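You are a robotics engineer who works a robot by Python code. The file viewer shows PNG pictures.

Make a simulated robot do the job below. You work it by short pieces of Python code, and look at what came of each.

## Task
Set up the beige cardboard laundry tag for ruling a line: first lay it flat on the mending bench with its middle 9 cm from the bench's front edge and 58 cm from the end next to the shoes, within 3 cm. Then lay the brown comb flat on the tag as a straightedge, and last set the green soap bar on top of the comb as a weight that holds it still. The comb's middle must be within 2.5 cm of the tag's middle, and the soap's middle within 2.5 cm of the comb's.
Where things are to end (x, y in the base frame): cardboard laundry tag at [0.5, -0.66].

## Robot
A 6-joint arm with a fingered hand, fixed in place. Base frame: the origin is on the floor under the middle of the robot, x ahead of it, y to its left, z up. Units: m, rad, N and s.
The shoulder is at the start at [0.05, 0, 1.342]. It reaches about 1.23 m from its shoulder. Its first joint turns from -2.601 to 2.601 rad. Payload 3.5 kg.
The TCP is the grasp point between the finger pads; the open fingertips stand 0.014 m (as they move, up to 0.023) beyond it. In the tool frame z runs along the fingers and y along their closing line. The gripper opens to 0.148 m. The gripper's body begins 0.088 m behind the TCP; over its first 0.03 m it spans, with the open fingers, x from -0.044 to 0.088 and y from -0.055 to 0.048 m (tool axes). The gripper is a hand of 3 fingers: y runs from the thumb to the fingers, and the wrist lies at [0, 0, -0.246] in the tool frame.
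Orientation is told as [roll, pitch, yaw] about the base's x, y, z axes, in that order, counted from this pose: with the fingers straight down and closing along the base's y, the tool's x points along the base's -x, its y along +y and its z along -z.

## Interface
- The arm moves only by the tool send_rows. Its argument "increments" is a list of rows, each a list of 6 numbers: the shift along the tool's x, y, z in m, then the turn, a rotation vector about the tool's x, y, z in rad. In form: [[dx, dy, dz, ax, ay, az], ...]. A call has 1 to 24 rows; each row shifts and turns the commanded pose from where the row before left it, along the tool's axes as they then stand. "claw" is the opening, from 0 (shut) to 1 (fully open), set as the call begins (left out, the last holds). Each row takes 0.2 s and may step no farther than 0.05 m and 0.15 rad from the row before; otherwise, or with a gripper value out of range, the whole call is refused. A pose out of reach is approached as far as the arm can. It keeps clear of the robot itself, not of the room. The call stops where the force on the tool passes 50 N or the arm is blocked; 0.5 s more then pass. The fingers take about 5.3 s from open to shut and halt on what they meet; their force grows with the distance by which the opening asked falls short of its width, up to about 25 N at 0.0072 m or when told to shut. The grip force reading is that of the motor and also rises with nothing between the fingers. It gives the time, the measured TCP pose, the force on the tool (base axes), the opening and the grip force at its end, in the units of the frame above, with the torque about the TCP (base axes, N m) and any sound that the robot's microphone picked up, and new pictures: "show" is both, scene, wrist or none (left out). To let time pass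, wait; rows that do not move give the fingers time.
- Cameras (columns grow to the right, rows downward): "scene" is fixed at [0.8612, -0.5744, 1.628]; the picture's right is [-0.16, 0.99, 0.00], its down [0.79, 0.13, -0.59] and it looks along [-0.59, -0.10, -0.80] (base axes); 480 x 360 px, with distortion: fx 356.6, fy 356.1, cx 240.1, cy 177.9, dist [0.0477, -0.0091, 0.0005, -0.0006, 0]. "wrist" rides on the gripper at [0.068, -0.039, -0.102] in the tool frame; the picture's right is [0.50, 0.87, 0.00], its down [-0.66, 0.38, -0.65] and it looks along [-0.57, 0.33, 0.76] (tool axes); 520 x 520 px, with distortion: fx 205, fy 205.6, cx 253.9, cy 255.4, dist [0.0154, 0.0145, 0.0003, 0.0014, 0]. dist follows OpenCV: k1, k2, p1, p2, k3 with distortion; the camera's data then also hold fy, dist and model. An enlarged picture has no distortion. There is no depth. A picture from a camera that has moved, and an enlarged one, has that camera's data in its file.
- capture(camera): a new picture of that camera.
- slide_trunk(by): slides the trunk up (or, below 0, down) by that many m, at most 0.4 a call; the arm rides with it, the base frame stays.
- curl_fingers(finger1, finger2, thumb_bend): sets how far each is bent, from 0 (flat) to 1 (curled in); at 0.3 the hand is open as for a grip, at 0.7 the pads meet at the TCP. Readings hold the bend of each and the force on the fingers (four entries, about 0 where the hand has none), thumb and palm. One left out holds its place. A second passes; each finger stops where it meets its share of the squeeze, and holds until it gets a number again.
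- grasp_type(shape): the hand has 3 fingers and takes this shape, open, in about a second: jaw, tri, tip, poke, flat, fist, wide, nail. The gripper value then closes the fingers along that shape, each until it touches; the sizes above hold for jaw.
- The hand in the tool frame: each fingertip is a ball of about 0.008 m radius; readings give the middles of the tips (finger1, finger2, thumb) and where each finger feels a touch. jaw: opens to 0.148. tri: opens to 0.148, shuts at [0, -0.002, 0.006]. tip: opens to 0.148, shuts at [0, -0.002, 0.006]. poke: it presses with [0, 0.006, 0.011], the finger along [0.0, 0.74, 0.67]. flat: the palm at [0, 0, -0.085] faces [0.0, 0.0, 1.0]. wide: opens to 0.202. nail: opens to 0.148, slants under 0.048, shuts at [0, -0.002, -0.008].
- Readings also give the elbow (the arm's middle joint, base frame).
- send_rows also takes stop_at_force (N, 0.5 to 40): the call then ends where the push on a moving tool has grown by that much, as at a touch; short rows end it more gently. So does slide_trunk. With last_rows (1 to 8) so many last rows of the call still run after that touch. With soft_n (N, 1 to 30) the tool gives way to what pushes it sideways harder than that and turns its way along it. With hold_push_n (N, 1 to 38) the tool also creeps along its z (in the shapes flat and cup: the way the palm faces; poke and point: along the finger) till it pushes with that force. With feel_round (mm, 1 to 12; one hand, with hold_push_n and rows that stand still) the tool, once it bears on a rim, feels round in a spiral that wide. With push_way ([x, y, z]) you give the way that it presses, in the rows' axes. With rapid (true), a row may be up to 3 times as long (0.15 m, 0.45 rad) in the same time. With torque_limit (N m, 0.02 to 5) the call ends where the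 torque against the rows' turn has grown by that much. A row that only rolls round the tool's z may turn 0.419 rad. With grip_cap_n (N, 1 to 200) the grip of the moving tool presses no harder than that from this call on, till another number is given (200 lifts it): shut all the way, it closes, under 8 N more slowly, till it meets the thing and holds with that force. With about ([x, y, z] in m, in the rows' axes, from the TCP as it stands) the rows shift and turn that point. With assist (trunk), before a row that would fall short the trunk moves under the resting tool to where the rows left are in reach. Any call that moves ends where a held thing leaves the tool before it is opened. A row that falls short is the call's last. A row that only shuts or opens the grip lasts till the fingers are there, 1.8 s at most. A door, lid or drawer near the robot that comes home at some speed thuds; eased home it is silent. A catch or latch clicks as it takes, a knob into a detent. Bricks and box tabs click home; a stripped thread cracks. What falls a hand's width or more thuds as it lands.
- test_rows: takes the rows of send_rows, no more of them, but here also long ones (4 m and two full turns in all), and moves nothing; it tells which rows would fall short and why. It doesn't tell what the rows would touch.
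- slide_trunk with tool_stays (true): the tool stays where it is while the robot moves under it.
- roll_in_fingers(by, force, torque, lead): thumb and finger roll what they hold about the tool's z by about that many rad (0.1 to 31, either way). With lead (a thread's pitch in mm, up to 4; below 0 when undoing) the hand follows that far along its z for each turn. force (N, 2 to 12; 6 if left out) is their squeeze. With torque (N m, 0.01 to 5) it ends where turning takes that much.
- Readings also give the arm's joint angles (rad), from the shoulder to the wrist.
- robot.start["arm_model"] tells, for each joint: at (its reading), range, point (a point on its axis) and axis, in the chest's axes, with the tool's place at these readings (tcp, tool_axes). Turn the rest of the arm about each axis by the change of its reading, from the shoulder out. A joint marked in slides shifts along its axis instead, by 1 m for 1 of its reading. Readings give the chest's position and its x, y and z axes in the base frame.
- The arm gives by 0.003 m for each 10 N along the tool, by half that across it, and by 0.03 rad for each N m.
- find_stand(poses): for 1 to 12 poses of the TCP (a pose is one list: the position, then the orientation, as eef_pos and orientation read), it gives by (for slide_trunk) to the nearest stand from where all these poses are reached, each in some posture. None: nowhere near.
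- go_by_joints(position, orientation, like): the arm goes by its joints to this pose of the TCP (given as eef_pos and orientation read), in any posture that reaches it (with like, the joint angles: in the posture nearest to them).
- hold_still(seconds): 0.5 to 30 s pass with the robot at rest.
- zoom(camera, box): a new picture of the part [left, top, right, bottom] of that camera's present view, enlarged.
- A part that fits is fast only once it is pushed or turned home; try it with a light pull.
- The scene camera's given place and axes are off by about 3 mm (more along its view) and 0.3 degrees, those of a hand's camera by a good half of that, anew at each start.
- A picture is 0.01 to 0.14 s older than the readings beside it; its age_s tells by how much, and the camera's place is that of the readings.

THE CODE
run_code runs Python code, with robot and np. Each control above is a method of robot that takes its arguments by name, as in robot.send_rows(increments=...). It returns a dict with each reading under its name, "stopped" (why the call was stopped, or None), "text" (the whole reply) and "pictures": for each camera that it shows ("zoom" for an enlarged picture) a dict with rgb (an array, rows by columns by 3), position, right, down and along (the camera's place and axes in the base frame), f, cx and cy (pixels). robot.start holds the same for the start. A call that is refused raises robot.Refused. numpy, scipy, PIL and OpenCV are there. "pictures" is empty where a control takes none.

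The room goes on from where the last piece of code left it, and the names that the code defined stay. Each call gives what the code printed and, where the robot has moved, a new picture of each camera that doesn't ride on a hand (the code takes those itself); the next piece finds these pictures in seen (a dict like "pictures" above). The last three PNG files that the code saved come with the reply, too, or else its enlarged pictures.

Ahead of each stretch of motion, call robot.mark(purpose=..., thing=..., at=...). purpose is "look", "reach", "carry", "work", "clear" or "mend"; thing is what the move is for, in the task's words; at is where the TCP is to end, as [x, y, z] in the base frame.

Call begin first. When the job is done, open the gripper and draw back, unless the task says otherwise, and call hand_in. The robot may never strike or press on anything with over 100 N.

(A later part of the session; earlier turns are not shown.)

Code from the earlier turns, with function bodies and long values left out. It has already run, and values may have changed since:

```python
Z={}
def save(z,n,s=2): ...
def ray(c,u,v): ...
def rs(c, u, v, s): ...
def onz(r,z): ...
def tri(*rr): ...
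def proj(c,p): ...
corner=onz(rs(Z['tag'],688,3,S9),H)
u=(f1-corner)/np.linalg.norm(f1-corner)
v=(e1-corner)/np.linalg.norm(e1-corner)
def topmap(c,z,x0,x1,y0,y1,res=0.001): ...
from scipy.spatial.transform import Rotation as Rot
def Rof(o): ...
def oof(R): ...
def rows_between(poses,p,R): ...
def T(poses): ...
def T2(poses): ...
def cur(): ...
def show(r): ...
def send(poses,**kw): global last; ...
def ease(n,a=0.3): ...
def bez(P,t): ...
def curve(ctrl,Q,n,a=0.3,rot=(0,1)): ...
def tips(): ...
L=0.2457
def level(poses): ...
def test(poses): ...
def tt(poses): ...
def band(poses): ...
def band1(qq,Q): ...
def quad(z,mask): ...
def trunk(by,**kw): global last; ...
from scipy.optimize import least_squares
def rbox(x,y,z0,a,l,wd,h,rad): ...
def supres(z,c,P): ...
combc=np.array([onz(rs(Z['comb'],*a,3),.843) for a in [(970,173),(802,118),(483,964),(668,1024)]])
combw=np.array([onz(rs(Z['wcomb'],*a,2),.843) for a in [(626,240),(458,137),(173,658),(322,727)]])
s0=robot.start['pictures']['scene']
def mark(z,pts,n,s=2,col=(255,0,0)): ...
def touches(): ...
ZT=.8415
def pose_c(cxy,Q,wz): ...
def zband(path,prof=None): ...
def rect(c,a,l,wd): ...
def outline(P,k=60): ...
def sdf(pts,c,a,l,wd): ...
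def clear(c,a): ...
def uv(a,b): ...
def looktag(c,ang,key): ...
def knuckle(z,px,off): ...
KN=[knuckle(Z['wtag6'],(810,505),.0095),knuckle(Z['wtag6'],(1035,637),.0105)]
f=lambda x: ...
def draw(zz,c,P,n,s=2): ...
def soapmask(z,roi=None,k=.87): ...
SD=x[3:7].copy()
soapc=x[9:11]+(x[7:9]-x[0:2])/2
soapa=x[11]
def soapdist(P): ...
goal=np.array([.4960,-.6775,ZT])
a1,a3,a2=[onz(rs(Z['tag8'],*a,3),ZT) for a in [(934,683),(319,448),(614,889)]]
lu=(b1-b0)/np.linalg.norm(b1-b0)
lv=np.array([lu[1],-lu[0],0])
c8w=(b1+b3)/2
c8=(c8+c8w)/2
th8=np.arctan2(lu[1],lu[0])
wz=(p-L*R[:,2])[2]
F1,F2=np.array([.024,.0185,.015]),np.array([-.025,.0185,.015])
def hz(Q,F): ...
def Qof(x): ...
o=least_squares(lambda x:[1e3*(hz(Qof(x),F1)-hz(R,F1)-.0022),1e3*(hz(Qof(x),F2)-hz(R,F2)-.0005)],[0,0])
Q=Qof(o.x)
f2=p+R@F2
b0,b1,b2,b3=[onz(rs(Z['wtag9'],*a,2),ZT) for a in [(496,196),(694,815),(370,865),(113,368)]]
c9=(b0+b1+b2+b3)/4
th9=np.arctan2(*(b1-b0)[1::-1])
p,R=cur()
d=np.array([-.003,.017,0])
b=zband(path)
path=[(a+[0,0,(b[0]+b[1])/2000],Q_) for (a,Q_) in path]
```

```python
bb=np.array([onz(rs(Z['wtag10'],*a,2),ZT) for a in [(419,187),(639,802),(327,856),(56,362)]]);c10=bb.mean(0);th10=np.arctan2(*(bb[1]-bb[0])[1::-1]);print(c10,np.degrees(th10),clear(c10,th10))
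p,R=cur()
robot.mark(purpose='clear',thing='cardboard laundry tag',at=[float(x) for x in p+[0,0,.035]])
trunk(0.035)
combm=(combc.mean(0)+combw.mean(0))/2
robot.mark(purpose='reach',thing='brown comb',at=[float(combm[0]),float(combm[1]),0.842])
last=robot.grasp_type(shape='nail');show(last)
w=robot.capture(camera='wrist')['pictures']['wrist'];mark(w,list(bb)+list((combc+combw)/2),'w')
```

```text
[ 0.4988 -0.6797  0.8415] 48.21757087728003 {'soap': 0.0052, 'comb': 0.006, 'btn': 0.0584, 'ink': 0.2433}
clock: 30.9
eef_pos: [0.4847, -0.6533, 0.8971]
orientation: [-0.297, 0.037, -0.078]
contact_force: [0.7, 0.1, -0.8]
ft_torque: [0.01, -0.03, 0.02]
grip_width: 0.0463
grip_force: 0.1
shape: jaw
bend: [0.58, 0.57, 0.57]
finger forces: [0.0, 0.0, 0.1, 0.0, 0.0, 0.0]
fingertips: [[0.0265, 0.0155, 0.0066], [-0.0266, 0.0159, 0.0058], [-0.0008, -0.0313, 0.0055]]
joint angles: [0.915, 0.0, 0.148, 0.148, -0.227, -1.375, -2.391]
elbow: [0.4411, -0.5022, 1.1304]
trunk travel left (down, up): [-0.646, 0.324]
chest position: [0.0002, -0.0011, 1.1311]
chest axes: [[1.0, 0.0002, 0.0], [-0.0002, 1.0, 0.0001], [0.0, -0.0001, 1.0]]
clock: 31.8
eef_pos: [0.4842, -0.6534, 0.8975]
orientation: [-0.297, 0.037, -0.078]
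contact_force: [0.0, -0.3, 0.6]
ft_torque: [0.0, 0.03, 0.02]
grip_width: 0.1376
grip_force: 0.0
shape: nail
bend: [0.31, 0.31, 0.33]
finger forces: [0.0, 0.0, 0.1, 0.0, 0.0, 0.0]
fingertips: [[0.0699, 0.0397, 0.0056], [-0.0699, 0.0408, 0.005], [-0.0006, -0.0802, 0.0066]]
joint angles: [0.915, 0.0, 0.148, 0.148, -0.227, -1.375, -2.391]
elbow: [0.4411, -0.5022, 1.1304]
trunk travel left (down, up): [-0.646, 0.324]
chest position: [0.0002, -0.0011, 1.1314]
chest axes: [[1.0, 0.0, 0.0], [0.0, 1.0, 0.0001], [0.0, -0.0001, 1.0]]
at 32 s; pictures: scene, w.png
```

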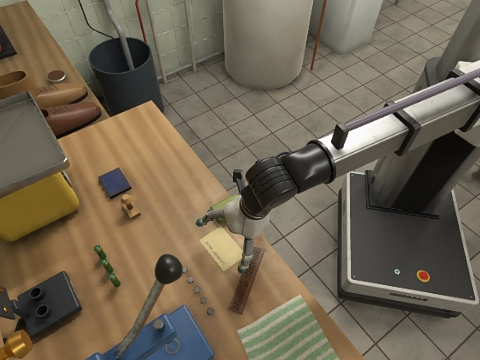

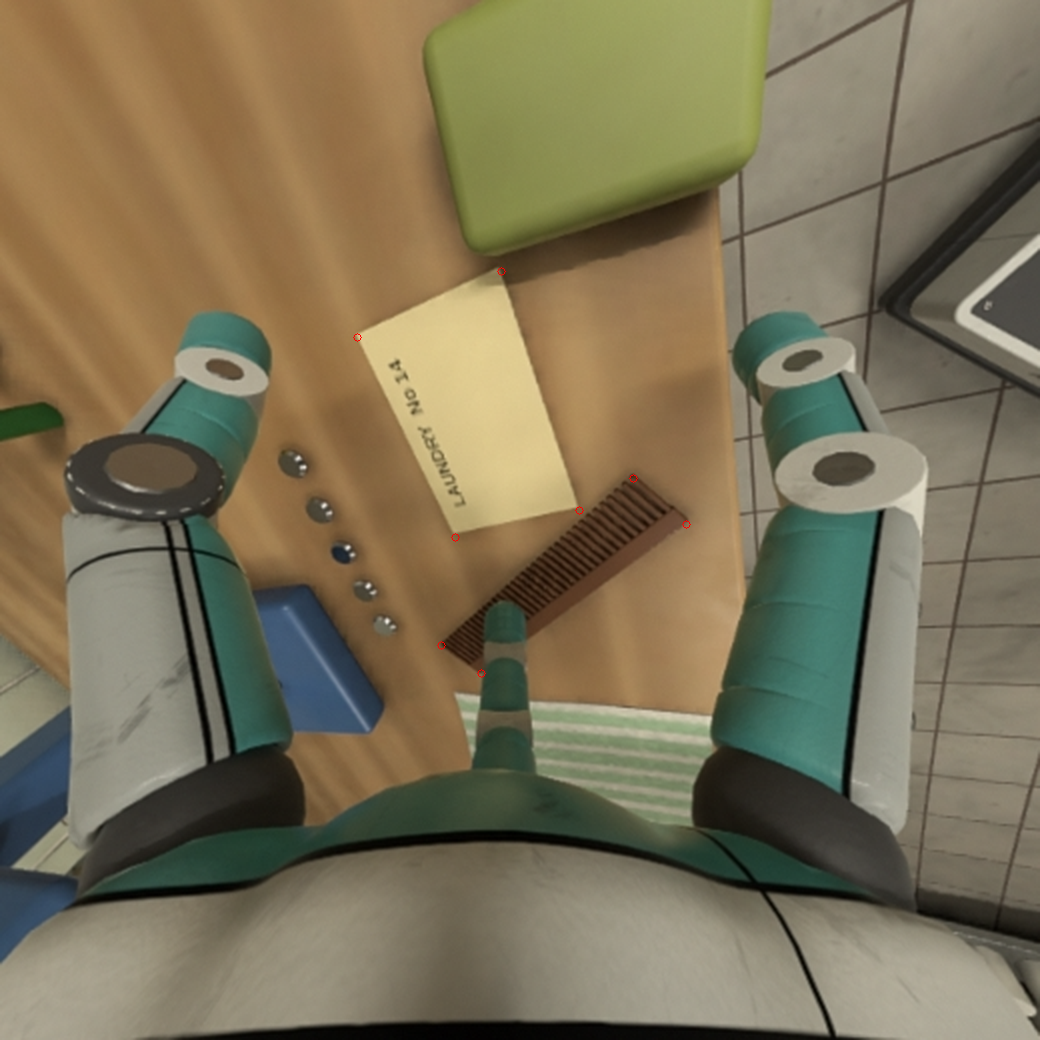

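```python
Z['wcomb2']=robot.zoom(camera='wrist',box=[210,210,360,360])['pictures']['zoom'];mark(Z['wcomb2'],(combc+combw)/2,'wcomb')
comba=np.radians(-10.6)
Q=Rof([0,0,comba]);p,R=cur()
q=combm+0.0085*Q[:,1];q[2]=p[2]
path=level(curve([q],Q,14))
e=ease(14);b=zband(path,e);print(b)
path=[(a+[0,0,(b[0]+b[1])/2000*s],Q_) for (a,Q_),s in zip(path,e)]
if test(path):
    send(path,claw=0.39);print(path[-1][0],oof(Q),tips())
    w=robot.capture(camera='wrist')['pictures']['wrist'];mark(w,list((combc+combw)/2)+list(tips()),'w')
```

```text
(-2.0, 2.5, 10)
every row is in reach
fingertips at the last pose, as now bent (base frame): [[0.503, -0.547, 0.88], [0.641, -0.572, 0.88], [0.549, -0.68, 0.88]]
clock: 35.0
eef_pos: [0.5652, -0.6028, 0.8846]
orientation: [-0.003, 0.005, -0.185]
contact_force: [-0.1, -0.1, 0.5]
ft_torque: [0.0, 0.0, 0.0]
grip_width: 0.0564
grip_force: 0.1
shape: nail
bend: [0.57, 0.56, 0.46]
finger forces: [0.0, 0.0, 0.1, 0.0, 0.0, 0.0]
fingertips: [[0.0315, 0.0179, -0.0037], [-0.0324, 0.017, -0.002], [-0.0003, -0.0369, -0.0033]]
joint angles: [0.86, 0.0, 0.176, 0.176, -0.007, -1.574, -2.246]
elbow: [0.5002, -0.5237, 1.1273]
joints allow a turn about the tool's z of: [5.236, -0.698]
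trunk travel left (down, up): [-0.646, 0.324]
chest position: [0.0002, -0.0012, 1.1307]
chest axes: [[1.0, 0.0, 0.0], [0.0, 1.0, 0.0001], [0.0, -0.0001, 1.0]]
[ 0.5637 -0.6002  0.8868] [ 0.     0.    -0.185] [[ 0.5376 -0.5794  0.8884]
 [ 0.6002 -0.592   0.8864]
 [ 0.5587 -0.6391  0.888 ]]
at 35 s; pictures: scene, wcomb.png, w.png
```

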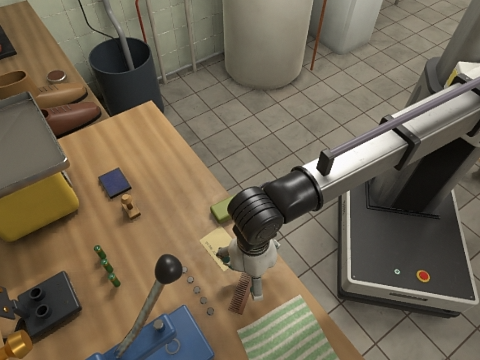

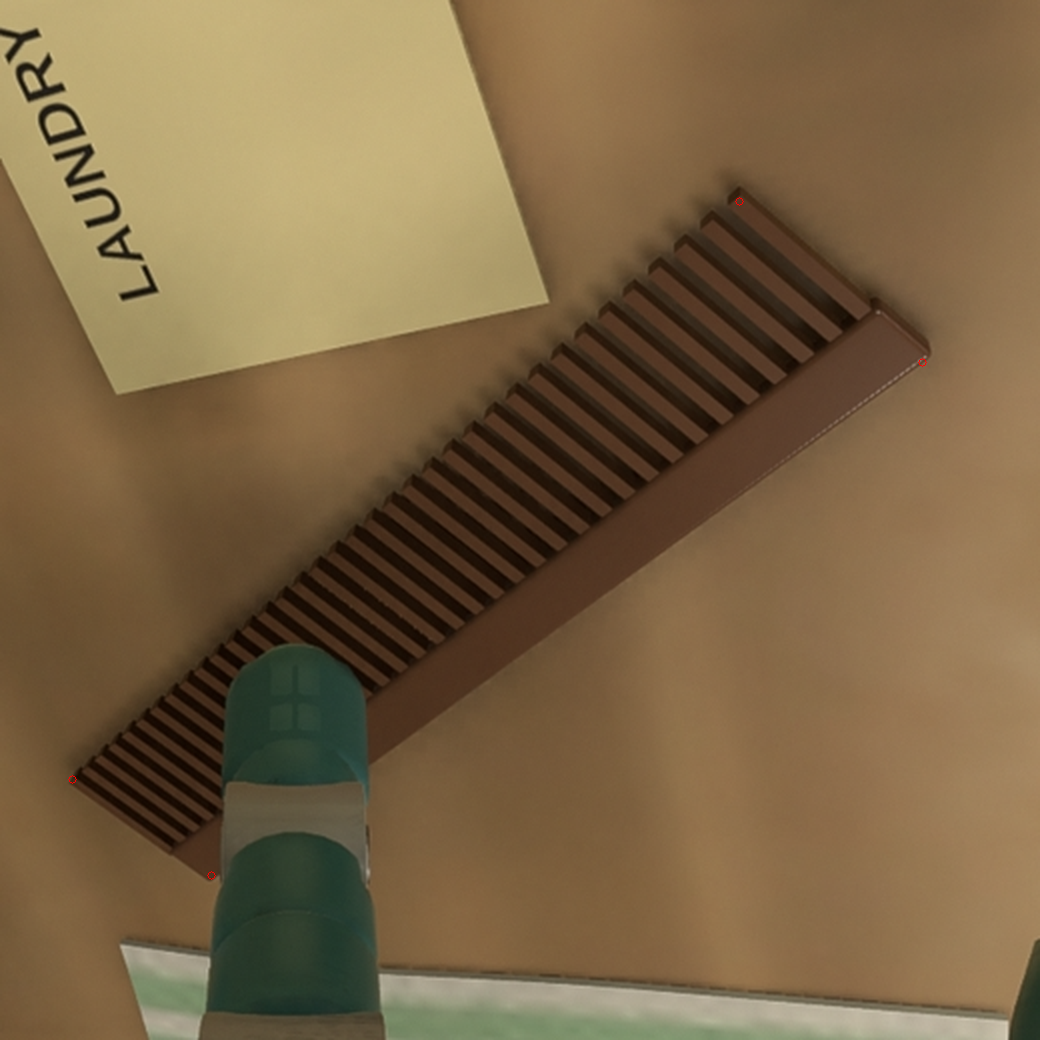

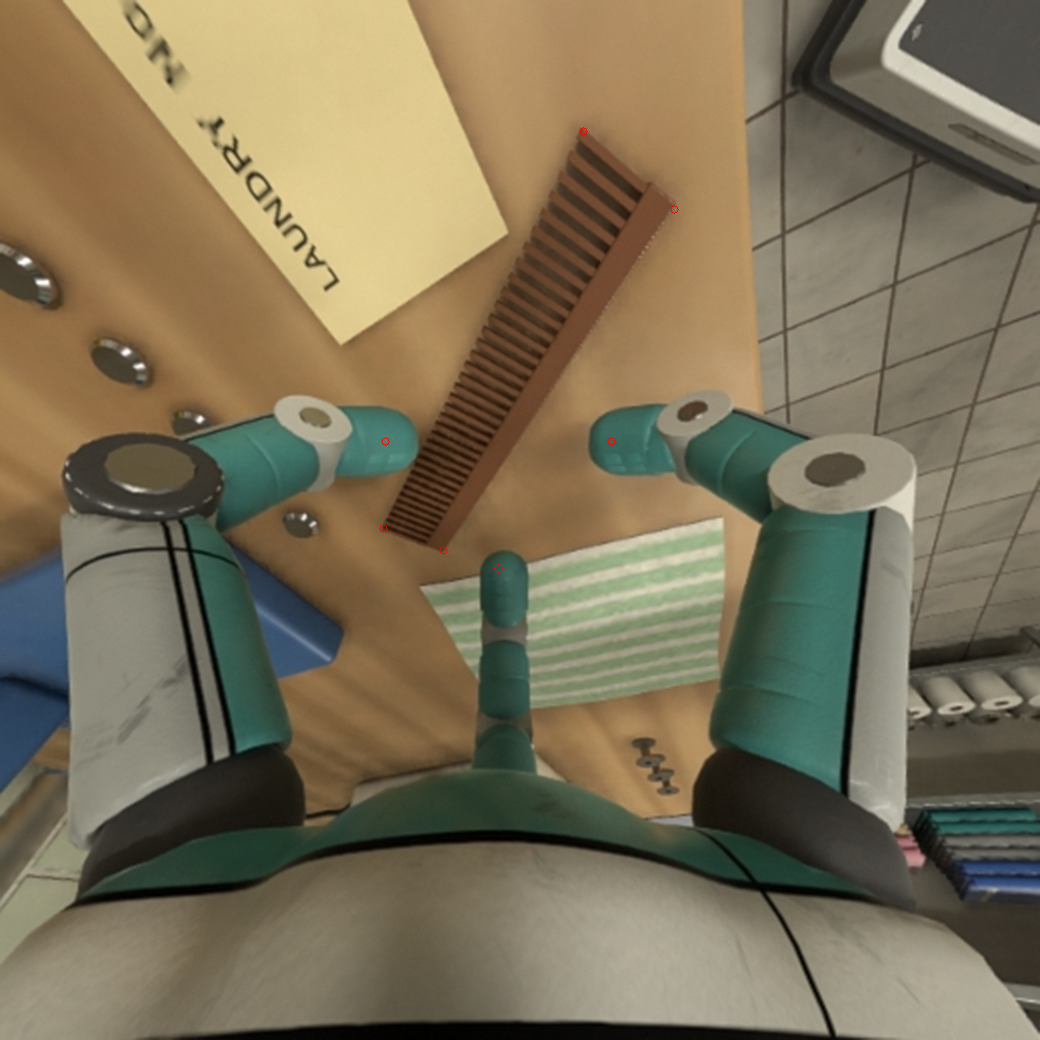

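```python
p,R=cur()
z=robot.zoom(camera='wrist',box=[125,160,385,420])['pictures']['zoom'];mark(z,list(tips()),'a',2);Z['fing']=z
a=proj(s0,tips()[2]);z=robot.zoom(camera='scene',box=[int(a[0]-20),int(a[1]-20),int(a[0]+50),int(a[1]+45)])['pictures']['zoom'];mark(z,list(tips()),'b',3)
k1=knuckle(w,(692,411),.0095);k2=knuckle(w,(834,469),.0105);print(k1,k2)
for k,t in ((KN[0],[.027,.0158,.0058]),(k1,[.032,.0183,-.003])):
    dd=np.array(t)-k;print(np.linalg.norm(dd),np.degrees(np.arctan2(np.hypot(dd[0],dd[1]),dd[2])))
z=robot.zoom(camera='wrist',box=[250,45,360,155])['pictures']['zoom'];save(z,'c');Z['wcomb3']=z
```

```text
[ 0.0478  0.0276 -0.0202] [ 0.0572  0.033  -0.0514]
0.023871329806408915 42.43288007766484
0.02511838527526894 46.87728635233285
at 35 s; pictures: a.png, b.png, c.png
```

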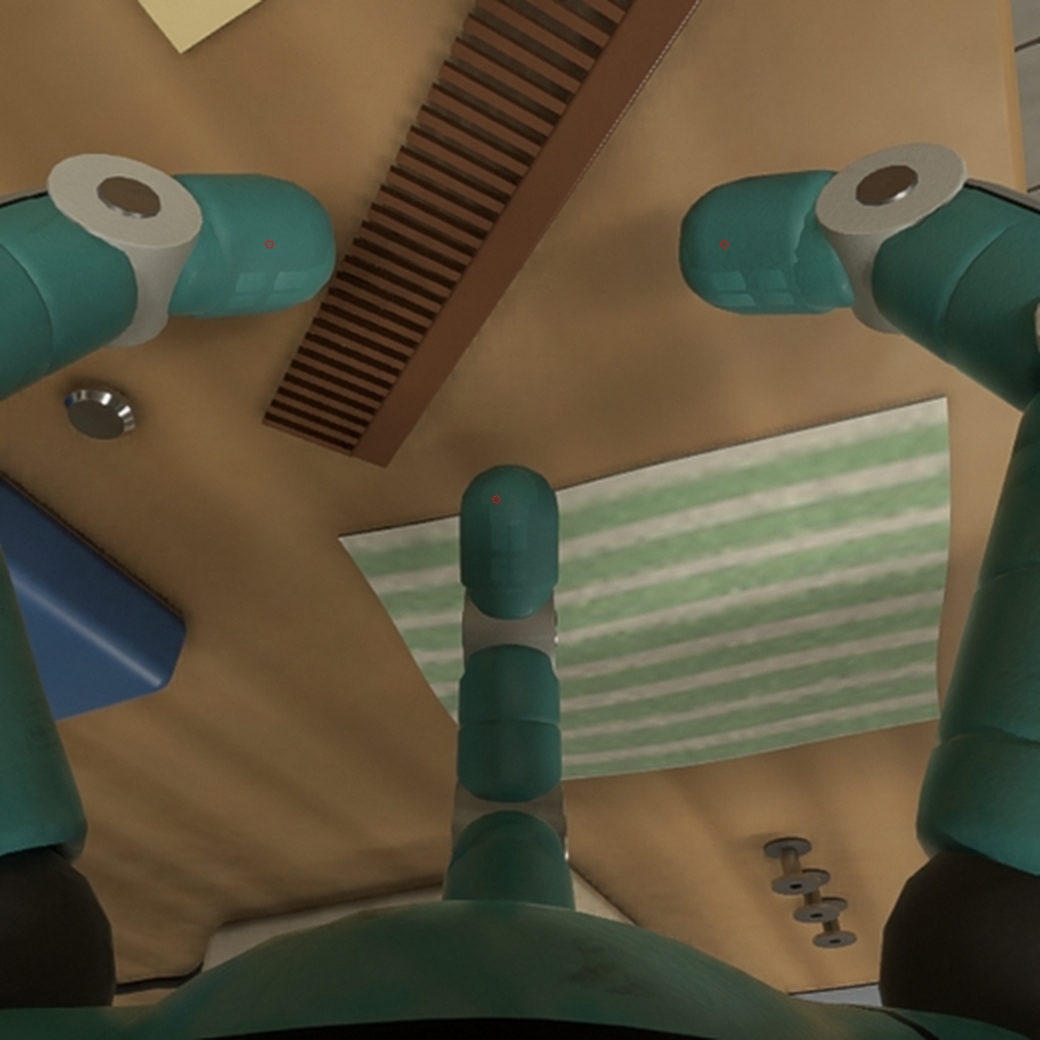

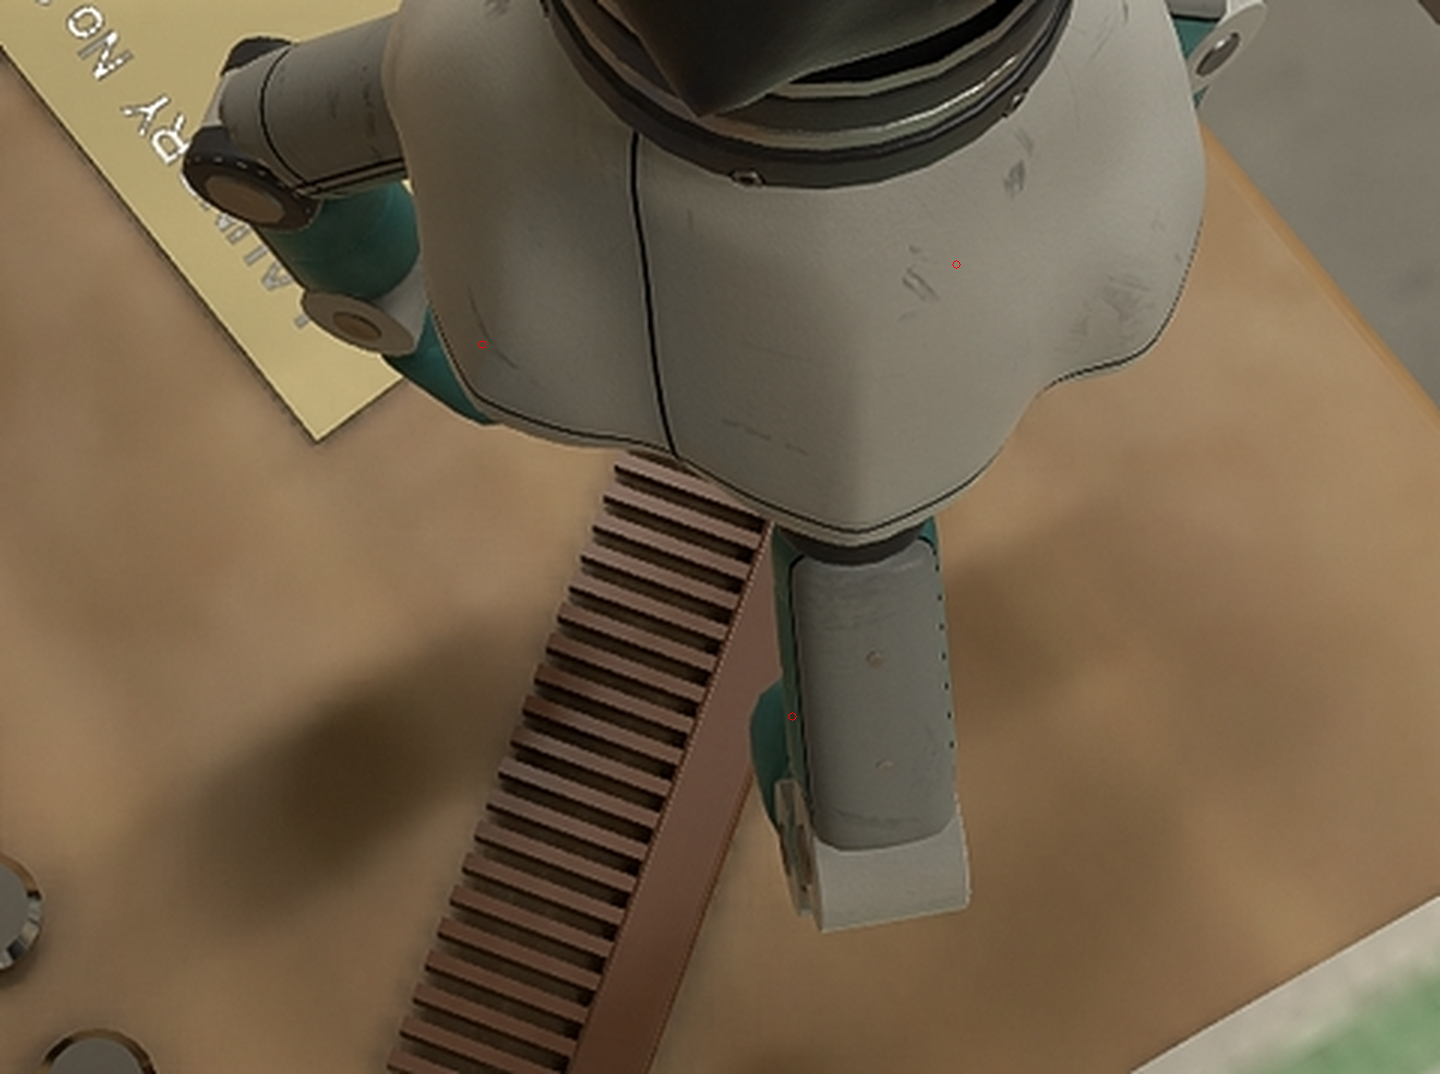

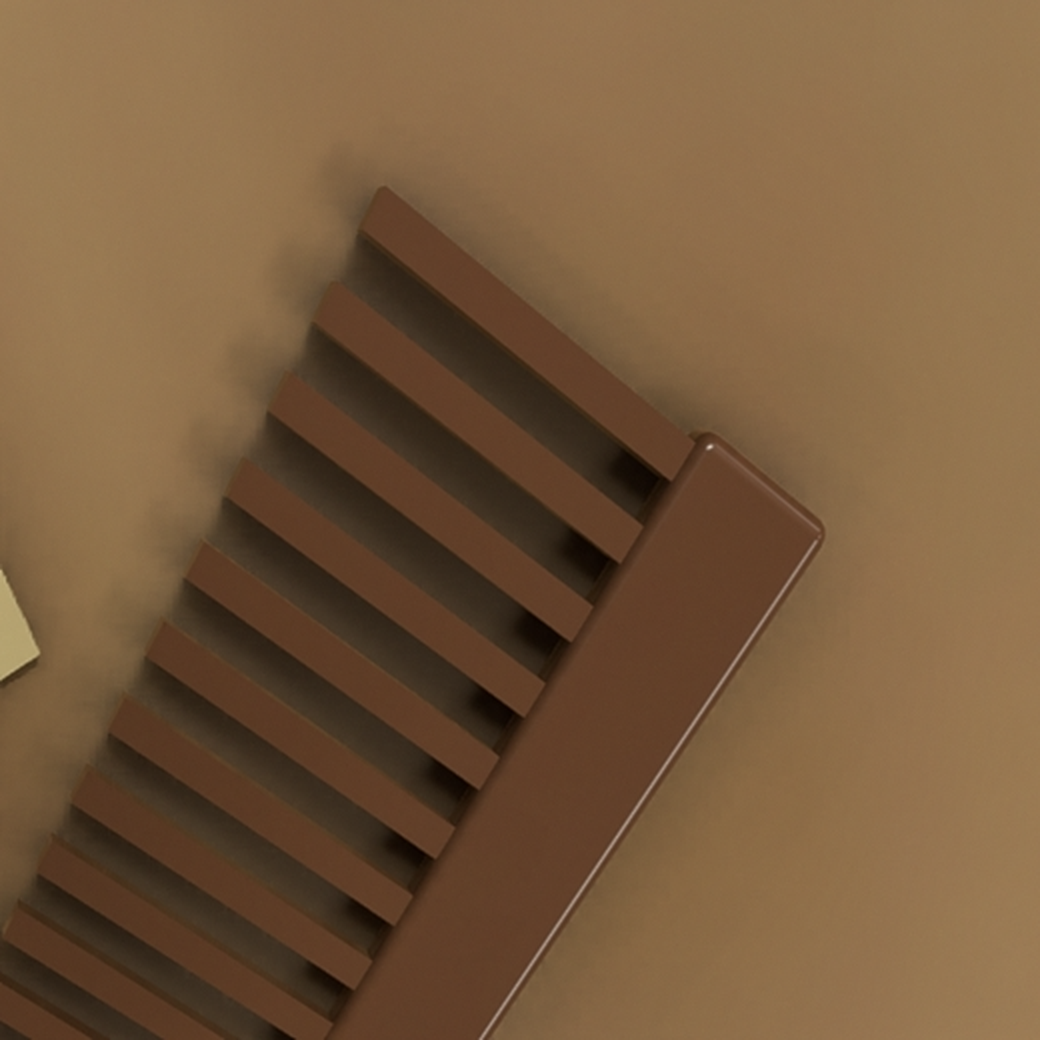

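```python
def fixw(z):
    z=dict(z);r_,a_=np.array(z['right']),np.array(z['along'])
    z['position']=np.array(z['position'])+.0006*r_;z['along']=a_+.005*r_;z['right']=r_-.005*a_;return z
p,R=cur()
def tool(P): return R.T@(np.array(P)-p)
print('cam',tool(w['position']))
for zt in (.843,.844):
    A=[tool(onz(rs(fixw(Z['wcomb3']),*a,2),zt-d)) for a,d in (((383,186),.0005),((827,533),.0005))]+[tool(onz(rs(fixw(Z['fing']),*a,2),zt-d)) for a,d in (((264,422),.0005),((387,467),0))]
    print(np.array(A),np.mean(A,0))
print(tri(rs(fixw(Z['wcomb3']),383,186,2),rs(fixw(Z['wcomb2']),738,192,2),rs(Z['comb'],803,120,3)))
print(tri(rs(fixw(Z['wcomb3']),708,447,2),rs(fixw(Z['wcomb2']),878,312,2),rs(Z['comb'],923,159,3)))
print(tri(rs(fixw(Z['wcomb3']),40,651,2),rs(fixw(Z['wcomb2']),549,301,2)))
```

```text
cam [ 0.0694 -0.0372 -0.1034]
[[ 0.0827 -0.0215  0.0426]
 [ 0.0837  0.011   0.0425]
 [-0.079  -0.02    0.0418]
 [-0.078   0.0119  0.0412]] [ 0.0023 -0.0047  0.042 ]
[[ 0.0826 -0.0216  0.0416]
 [ 0.0836  0.0107  0.0415]
 [-0.078  -0.0201  0.0408]
 [-0.077   0.0116  0.0402]] [ 0.0028 -0.0049  0.041 ]
(array([ 0.4798, -0.6084,  0.8396]), [0.0004, 0.0002, 0.0003])
(array([ 0.4839, -0.5852,  0.8403]), [0.0004, 0.0006, 0.0008])
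(array([ 0.5065, -0.6192,  0.8396]), [0.0002, 0.0002])
at 35 s; pictures: none, as the robot has not moved
```

```python
wS=Z['wcomb'];TA=np.array(robot.start['arm_model']['tool_axes'])
CR=TA@np.array([wS['right'],wS['down'],wS['along']]).T   # camera axes in the tool frame
CPOS=np.array([.0683,-.0394,-.1018])
def campose(z):
    Rt=np.array([z['right'],z['down'],z['along']]).T@CR.T
    Rt=Rot.from_matrix(Rt).as_matrix()
    return np.array(z['position'])-Rt@CPOS,Rt
print(CR.T)
pc,Rc=campose(w);print(pc,oof(Rc))
last=robot.send_rows(increments=[[.0005,.0006,0,0,0,0]]*2,claw=0.335);show(last)
w=robot.capture(camera='wrist')['pictures']['wrist'];pc,Rc=campose(w);print(pc,oof(Rc))
z=robot.zoom(camera='wrist',box=[125,160,385,420])['pictures']['zoom'];mark(z,list(tips()),'a',2);Z['fing2']=z
```

```text
[[ 0.4995  0.8663  0.0002]
 [-0.6556  0.3781 -0.6536]
 [-0.5664  0.3263  0.7568]]
[ 0.5646 -0.6003  0.8863] [-0.0016  0.0049 -0.185 ]
clock: 36.6
eef_pos: [0.5633, -0.5989, 0.8872]
orientation: [-0.004, 0.005, -0.185]
contact_force: [-1.2, 0.2, 0.5]
ft_torque: [0.0, -0.04, 0.0]
grip_width: 0.0495
grip_force: 0.0
shape: nail
bend: [0.6, 0.6, 0.5]
finger forces: [0.0, 0.0, 0.0, 0.0, 0.1, 0.0]
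fingertips: [[0.028, 0.0163, -0.0071], [-0.0292, 0.0159, -0.0064], [-0.0004, -0.0329, -0.0076]]
joint angles: [0.86, 0.0, 0.175, 0.175, -0.007, -1.573, -2.246]
elbow: [0.4983, -0.523, 1.1352]
joints allow a turn about the tool's z of: [5.236, -0.698]
trunk travel left (down, up): [-0.646, 0.324]
chest position: [0.0001, -0.001, 1.1316]
chest axes: [[1.0, 0.0, 0.0001], [0.0, 1.0, 0.0], [-0.0001, 0.0, 1.0]]
[ 0.5634 -0.599   0.8865] [-0.0009  0.0069 -0.1849]
at 37 s; pictures: scene, a.png
```

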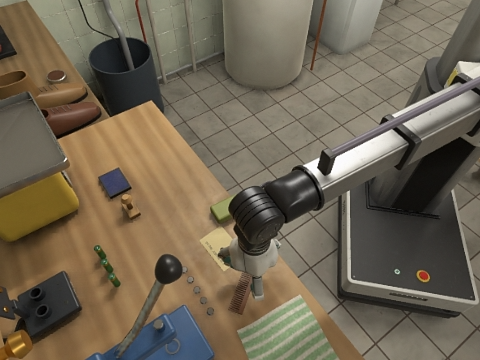

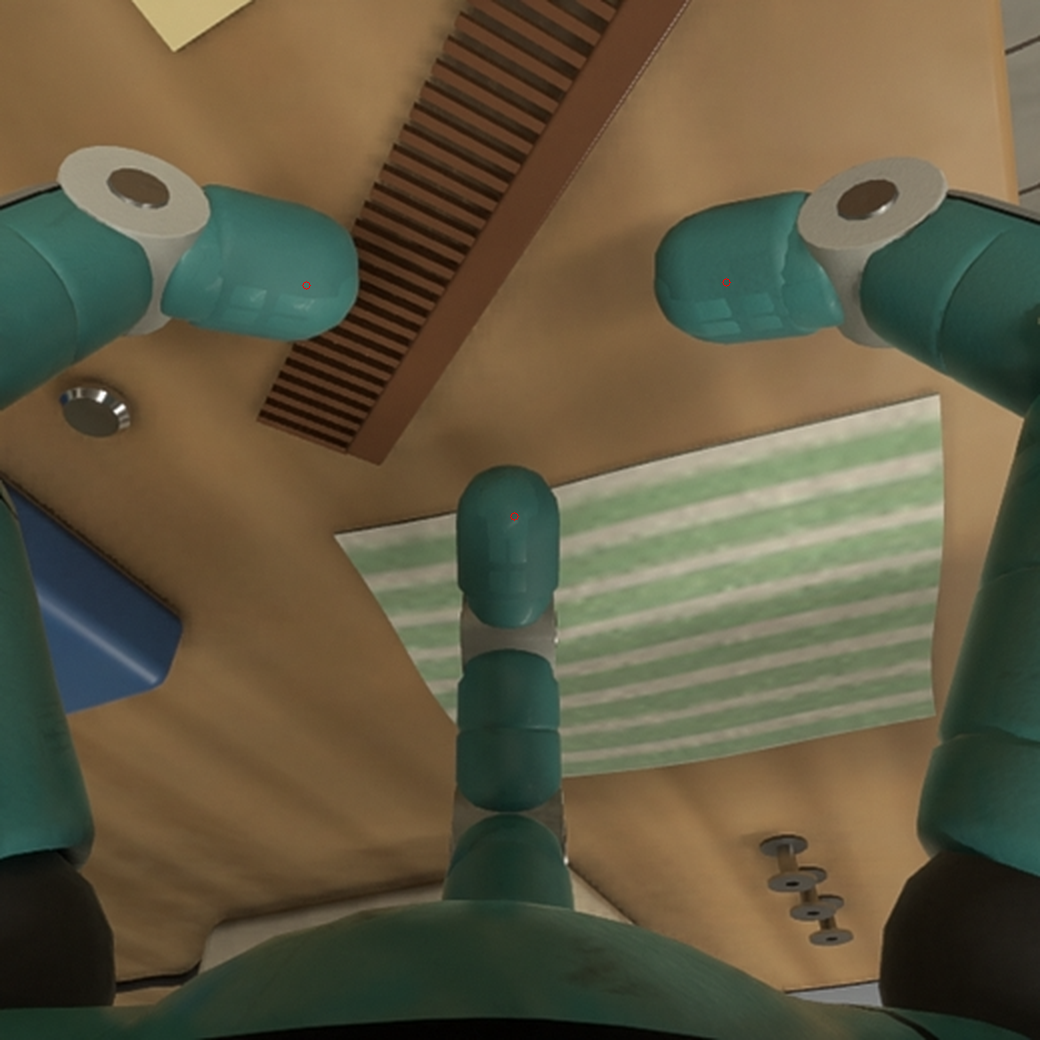

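```python
trunk(-0.047,stop_at_force=3);print(touches())
z=robot.zoom(camera='wrist',box=[160,160,340,340])['pictures']['zoom'];mark(z,touches(),'a',2);Z['fing3']=z
pc,Rc=campose(z);print(pc,oof(Rc))
w=robot.capture(camera='wrist')['pictures']['wrist'];mark(w,list((combc+combw)/2),'w')
```

```text
clock: 40.1
eef_pos: [0.5628, -0.5988, 0.8406]
orientation: [-0.004, 0.005, -0.185]
contact_force: [0.0, -0.2, 1.2]
ft_torque: [0.01, -0.02, -0.01]
grip_width: 0.0495
grip_force: 0.1
shape: nail
bend: [0.6, 0.6, 0.49]
finger forces: [0.1, 0.7, 0.0, 0.1, 0.9, 0.0]
fingertips: [[0.028, 0.0163, -0.0071], [-0.0286, 0.0162, -0.0077], [0.0003, -0.032, -0.0066]]
touch: [-, [-0.023, 0.0157, 0.001], [-0.0032, -0.0285, 0.0015]]
joint angles: [0.86, 0.0, 0.175, 0.175, -0.005, -1.573, -2.248]
elbow: [0.4987, -0.5238, 1.0868]
trunk travel left (down, up): [-0.602, 0.368]
chest position: [0.0006, -0.0012, 1.0872]
chest axes: [[1.0, 0.0, 0.0001], [0.0, 1.0, 0.0], [-0.0001, 0.0, 1.0]]
stopped: the force on the tool changed by as much as was asked; the commanded pose is now the measured one
[array([ 0.5883, -0.5876,  0.8394]), array([ 0.5607, -0.6274,  0.8392])]
[ 0.5629 -0.5993  0.8411] [-0.0042  0.0051 -0.1838]
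at 40 s; pictures: scene, a.png, w.png
```

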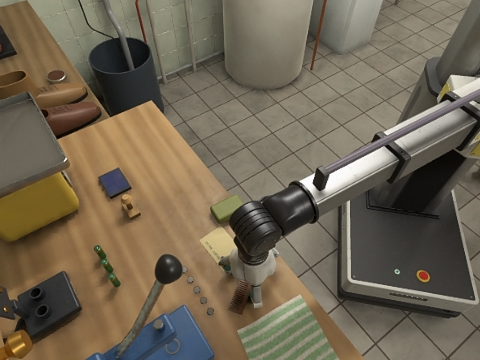

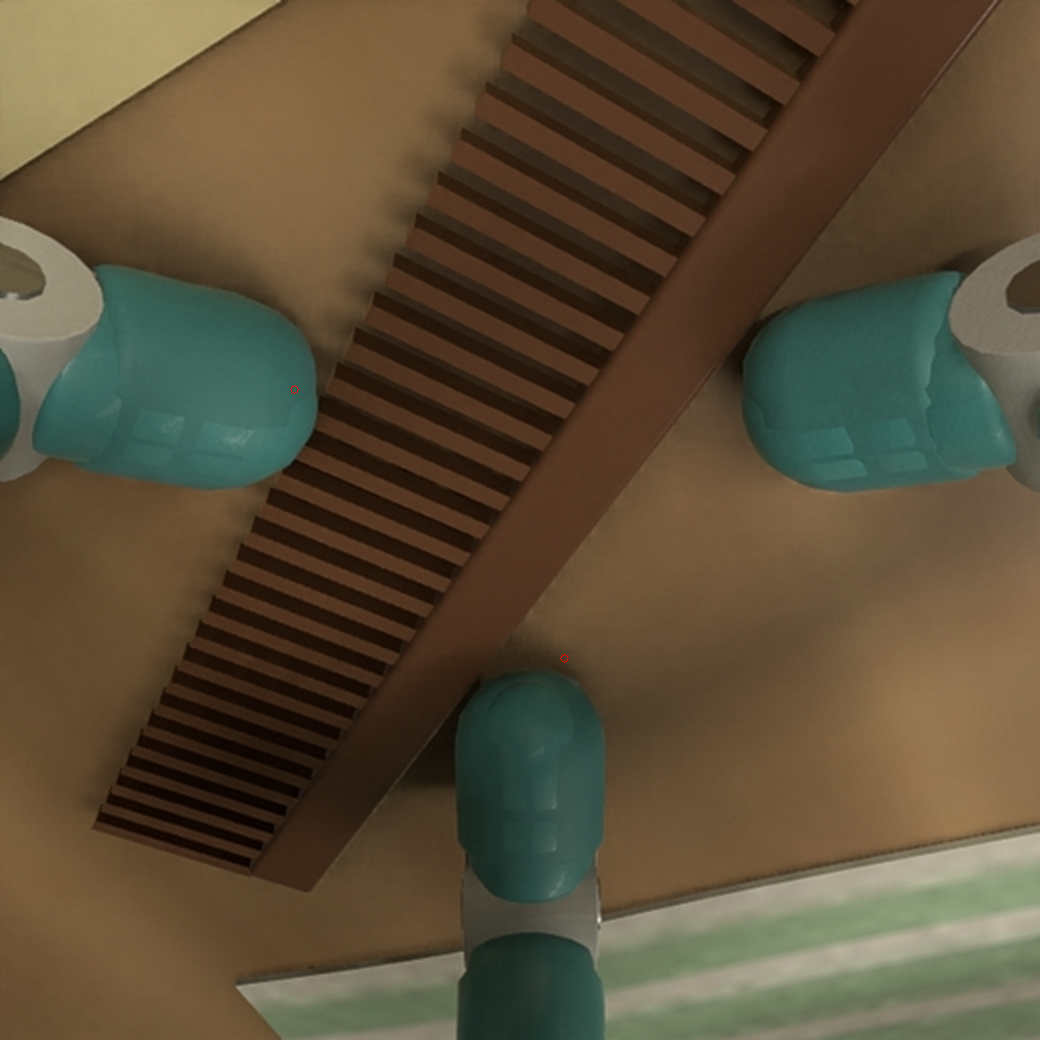

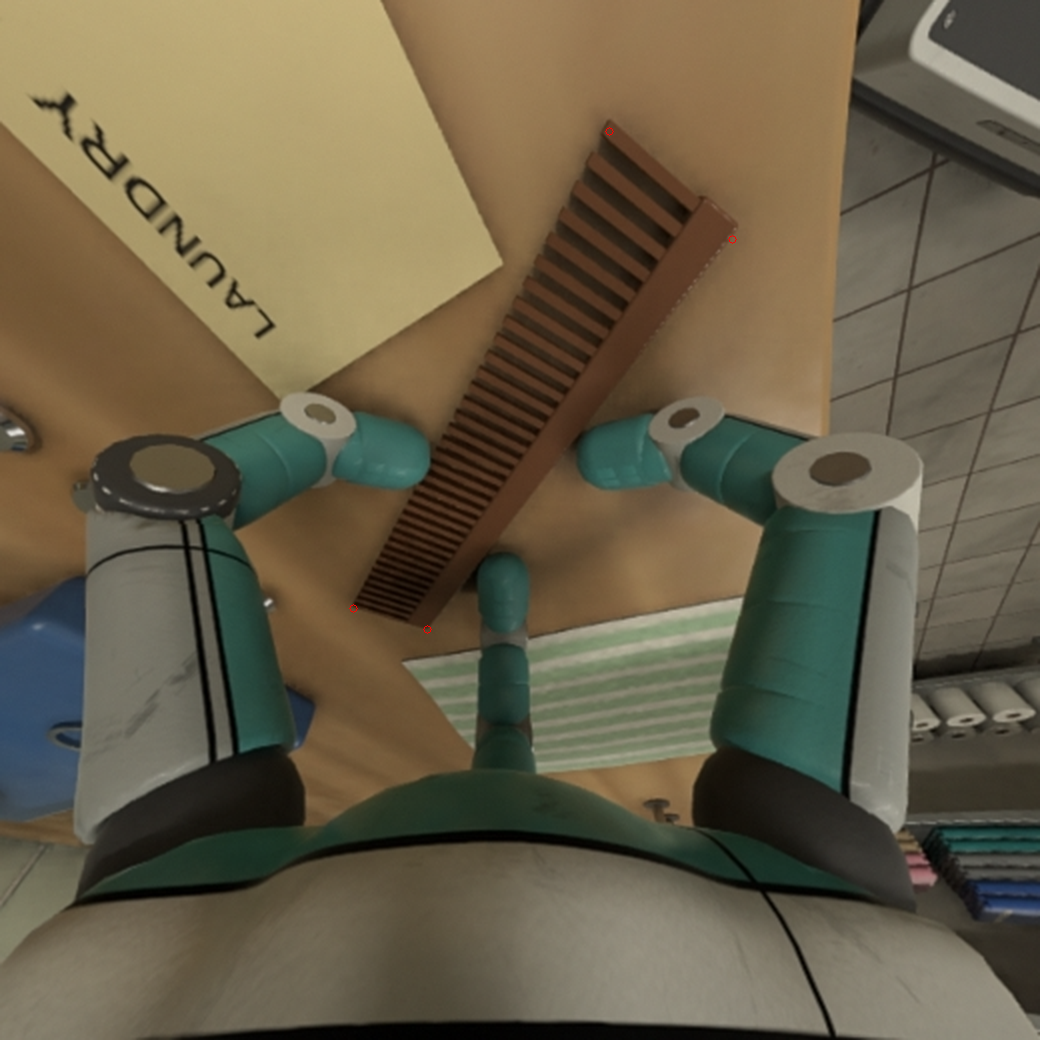

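```python
trunk(-0.0014)
last=robot.send_rows(increments=[[0]*6]*3,claw=0,grip_cap_n=5);show(last);print(touches())
z=robot.zoom(camera='wrist',box=[160,160,340,340])['pictures']['zoom'];mark(z,touches(),'a',2);Z['fing4']=z
pc,Rc=campose(z);print(pc,oof(Rc))
```

```text
clock: 40.6
eef_pos: [0.5629, -0.5986, 0.8401]
orientation: [-0.004, 0.003, -0.185]
contact_force: [0.5, -0.1, 7.6]
ft_torque: [0.02, -0.08, -0.03]
grip_width: 0.0494
grip_force: 0.0
shape: nail
bend: [0.6, 0.6, 0.48]
finger forces: [1.7, 5.1, 0.0, 0.0, 1.7, 0.0]
fingertips: [[0.029, 0.0157, -0.008], [-0.0282, 0.0163, -0.0074], [0.0, -0.0326, -0.0064]]
touch: [[0.0225, 0.0173, 0.0014], [-0.0237, 0.0142, 0.0003], [-0.0009, -0.028, 0.0014]]
joint angles: [0.862, 0.0, 0.175, 0.175, -0.005, -1.573, -2.248]
elbow: [0.4978, -0.5222, 1.0855]
trunk travel left (down, up): [-0.601, 0.369]
chest position: [-0.0007, 0.0011, 1.0854]
chest axes: [[1.0, 0.0, 0.0004], [0.0, 1.0, -0.0005], [-0.0004, 0.0005, 1.0]]
clock: 42.5
eef_pos: [0.562, -0.5988, 0.8422]
orientation: [-0.006, 0.005, -0.185]
contact_force: [-0.2, -0.4, 1.8]
mean force: [0.23, 0.06, 3.42]
ft_torque: [-0.02, 0.02, -0.05]
grip_width: 0.0409
grip_force: 4.8
shape: nail
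bend: [0.68, 0.67, 0.49]
finger forces: [3.3, 1.3, 0.0, 0.0, 5.1, 0.0]
fingertips: [[0.0186, 0.012, -0.0091], [-0.02, 0.0127, -0.0104], [0.0005, -0.0305, -0.0076]]
touch: [[0.0159, 0.004, -0.0016], [-0.0183, 0.0063, -0.0026], [0.0002, -0.0268, -0.0034]]
joint angles: [0.86, 0.0, 0.175, 0.175, -0.007, -1.573, -2.248]
elbow: [0.4978, -0.5222, 1.0855]
joints allow a turn about the tool's z of: [5.236, -0.698]
trunk travel left (down, up): [-0.601, 0.369]
chest position: [-0.0004, 0.0006, 1.0854]
chest axes: [[1.0, -0.0001, 0.0001], [0.0001, 1.0, 0.0], [-0.0001, 0.0, 1.0]]
[array([ 0.5471, -0.5919,  0.8439]), array([ 0.5812, -0.596 ,  0.8447]), array([ 0.5569, -0.6251,  0.8458])]
[ 0.5632 -0.5989  0.8418] [-0.0036  0.0049 -0.1855]
at 43 s; pictures: scene, a.png
```

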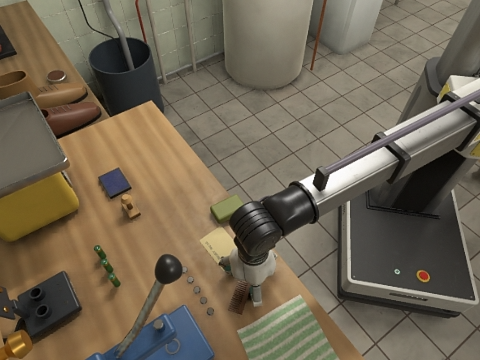

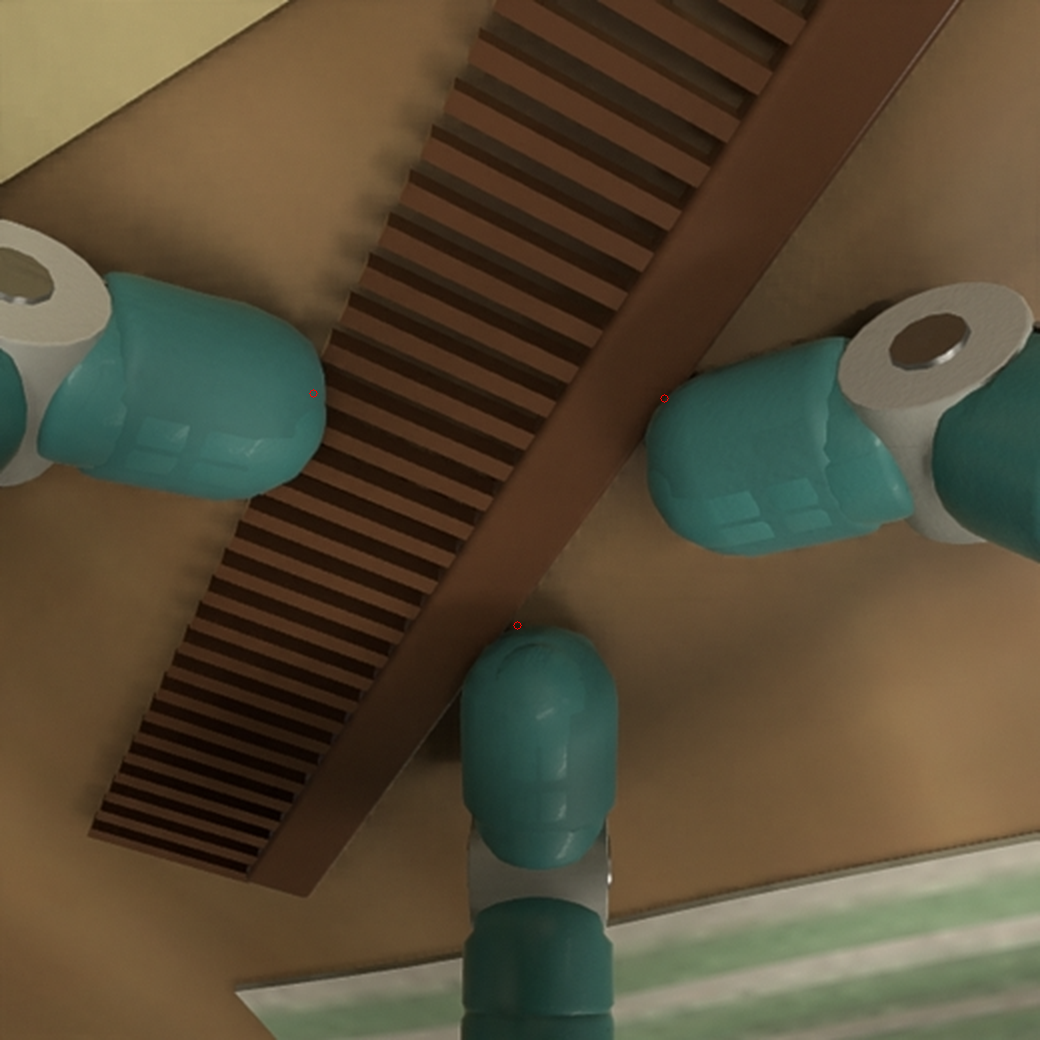

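```python
trunk(-0.0013);print(touches())
robot.mark(purpose='carry',thing='brown comb',at=[0.505,-0.672,0.844])
trunk(0.014,stop_at_force=30);print(touches())
z=robot.zoom(camera='wrist',box=[160,160,340,340])['pictures']['zoom'];mark(z,touches(),'a',2);Z['fing5']=z
pc,Rc=campose(z);print(pc,oof(Rc))
w=robot.capture(camera='wrist')['pictures']['wrist'];mark(w,list((combc+combw)/2),'w')
```

```text
clock: 43.3
eef_pos: [0.5627, -0.5993, 0.8395]
orientation: [-0.006, 0.004, -0.183]
contact_force: [0.3, -1.3, 8.2]
ft_torque: [-0.13, 0.03, 0.01]
grip_width: 0.0404
grip_force: 5.3
shape: nail
bend: [0.69, 0.67, 0.49]
finger forces: [4.5, 2.8, 0.0, 0.1, 10.1, 0.0]
fingertips: [[0.0175, 0.0119, -0.0089], [-0.0198, 0.0129, -0.0091], [0.0004, -0.0309, -0.0094]]
touch: [[0.0154, 0.006, -0.0018], [-0.0186, 0.0063, -0.0018], [-0.0001, -0.0262, -0.004]]
joint angles: [0.86, 0.0, 0.175, 0.175, -0.009, -1.571, -2.248]
elbow: [0.5009, -0.5232, 1.0833]
trunk travel left (down, up): [-0.599, 0.371]
chest position: [-0.0009, 0.0002, 1.0844]
chest axes: [[1.0, 0.0, 0.0004], [0.0, 1.0, -0.0004], [-0.0004, 0.0004, 1.0]]
[array([ 0.5487, -0.5906,  0.8413]), array([ 0.5821, -0.5965,  0.8412]), array([ 0.5581, -0.6251,  0.8437])]
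clock: 44.7
eef_pos: [0.5621, -0.5984, 0.8527]
orientation: [-0.003, 0.003, -0.186]
contact_force: [-0.1, -1.0, 0.2]
ft_torque: [0.01, 0.01, -0.01]
grip_width: 0.0404
grip_force: 4.6
shape: nail
bend: [0.69, 0.67, 0.49]
finger forces: [2.7, 1.5, 0.0, 0.1, 4.5, 0.0]
fingertips: [[0.0164, 0.0116, -0.0091], [-0.0192, 0.012, -0.0088], [0.0004, -0.032, -0.0081]]
touch: [[0.015, 0.0046, -0.0017], [-0.0174, 0.0047, -0.0015], [0.003, -0.0271, -0.0004]]
joint angles: [0.86, 0.0, 0.175, 0.175, -0.007, -1.574, -2.248]
elbow: [0.4992, -0.5247, 1.095]
trunk travel left (down, up): [-0.613, 0.357]
chest position: [-0.0012, 0.0006, 1.0986]
chest axes: [[1.0, 0.0, 0.0], [0.0, 1.0, 0.0001], [0.0, -0.0001, 1.0]]
[array([ 0.5482, -0.5911,  0.8544]), array([ 0.5801, -0.597 ,  0.8541]), array([ 0.5541, -0.6245,  0.8532])]
[ 0.5615 -0.5985  0.8533] [-0.0024  0.0052 -0.1838]
at 45 s; pictures: scene, a.png, w.png
```

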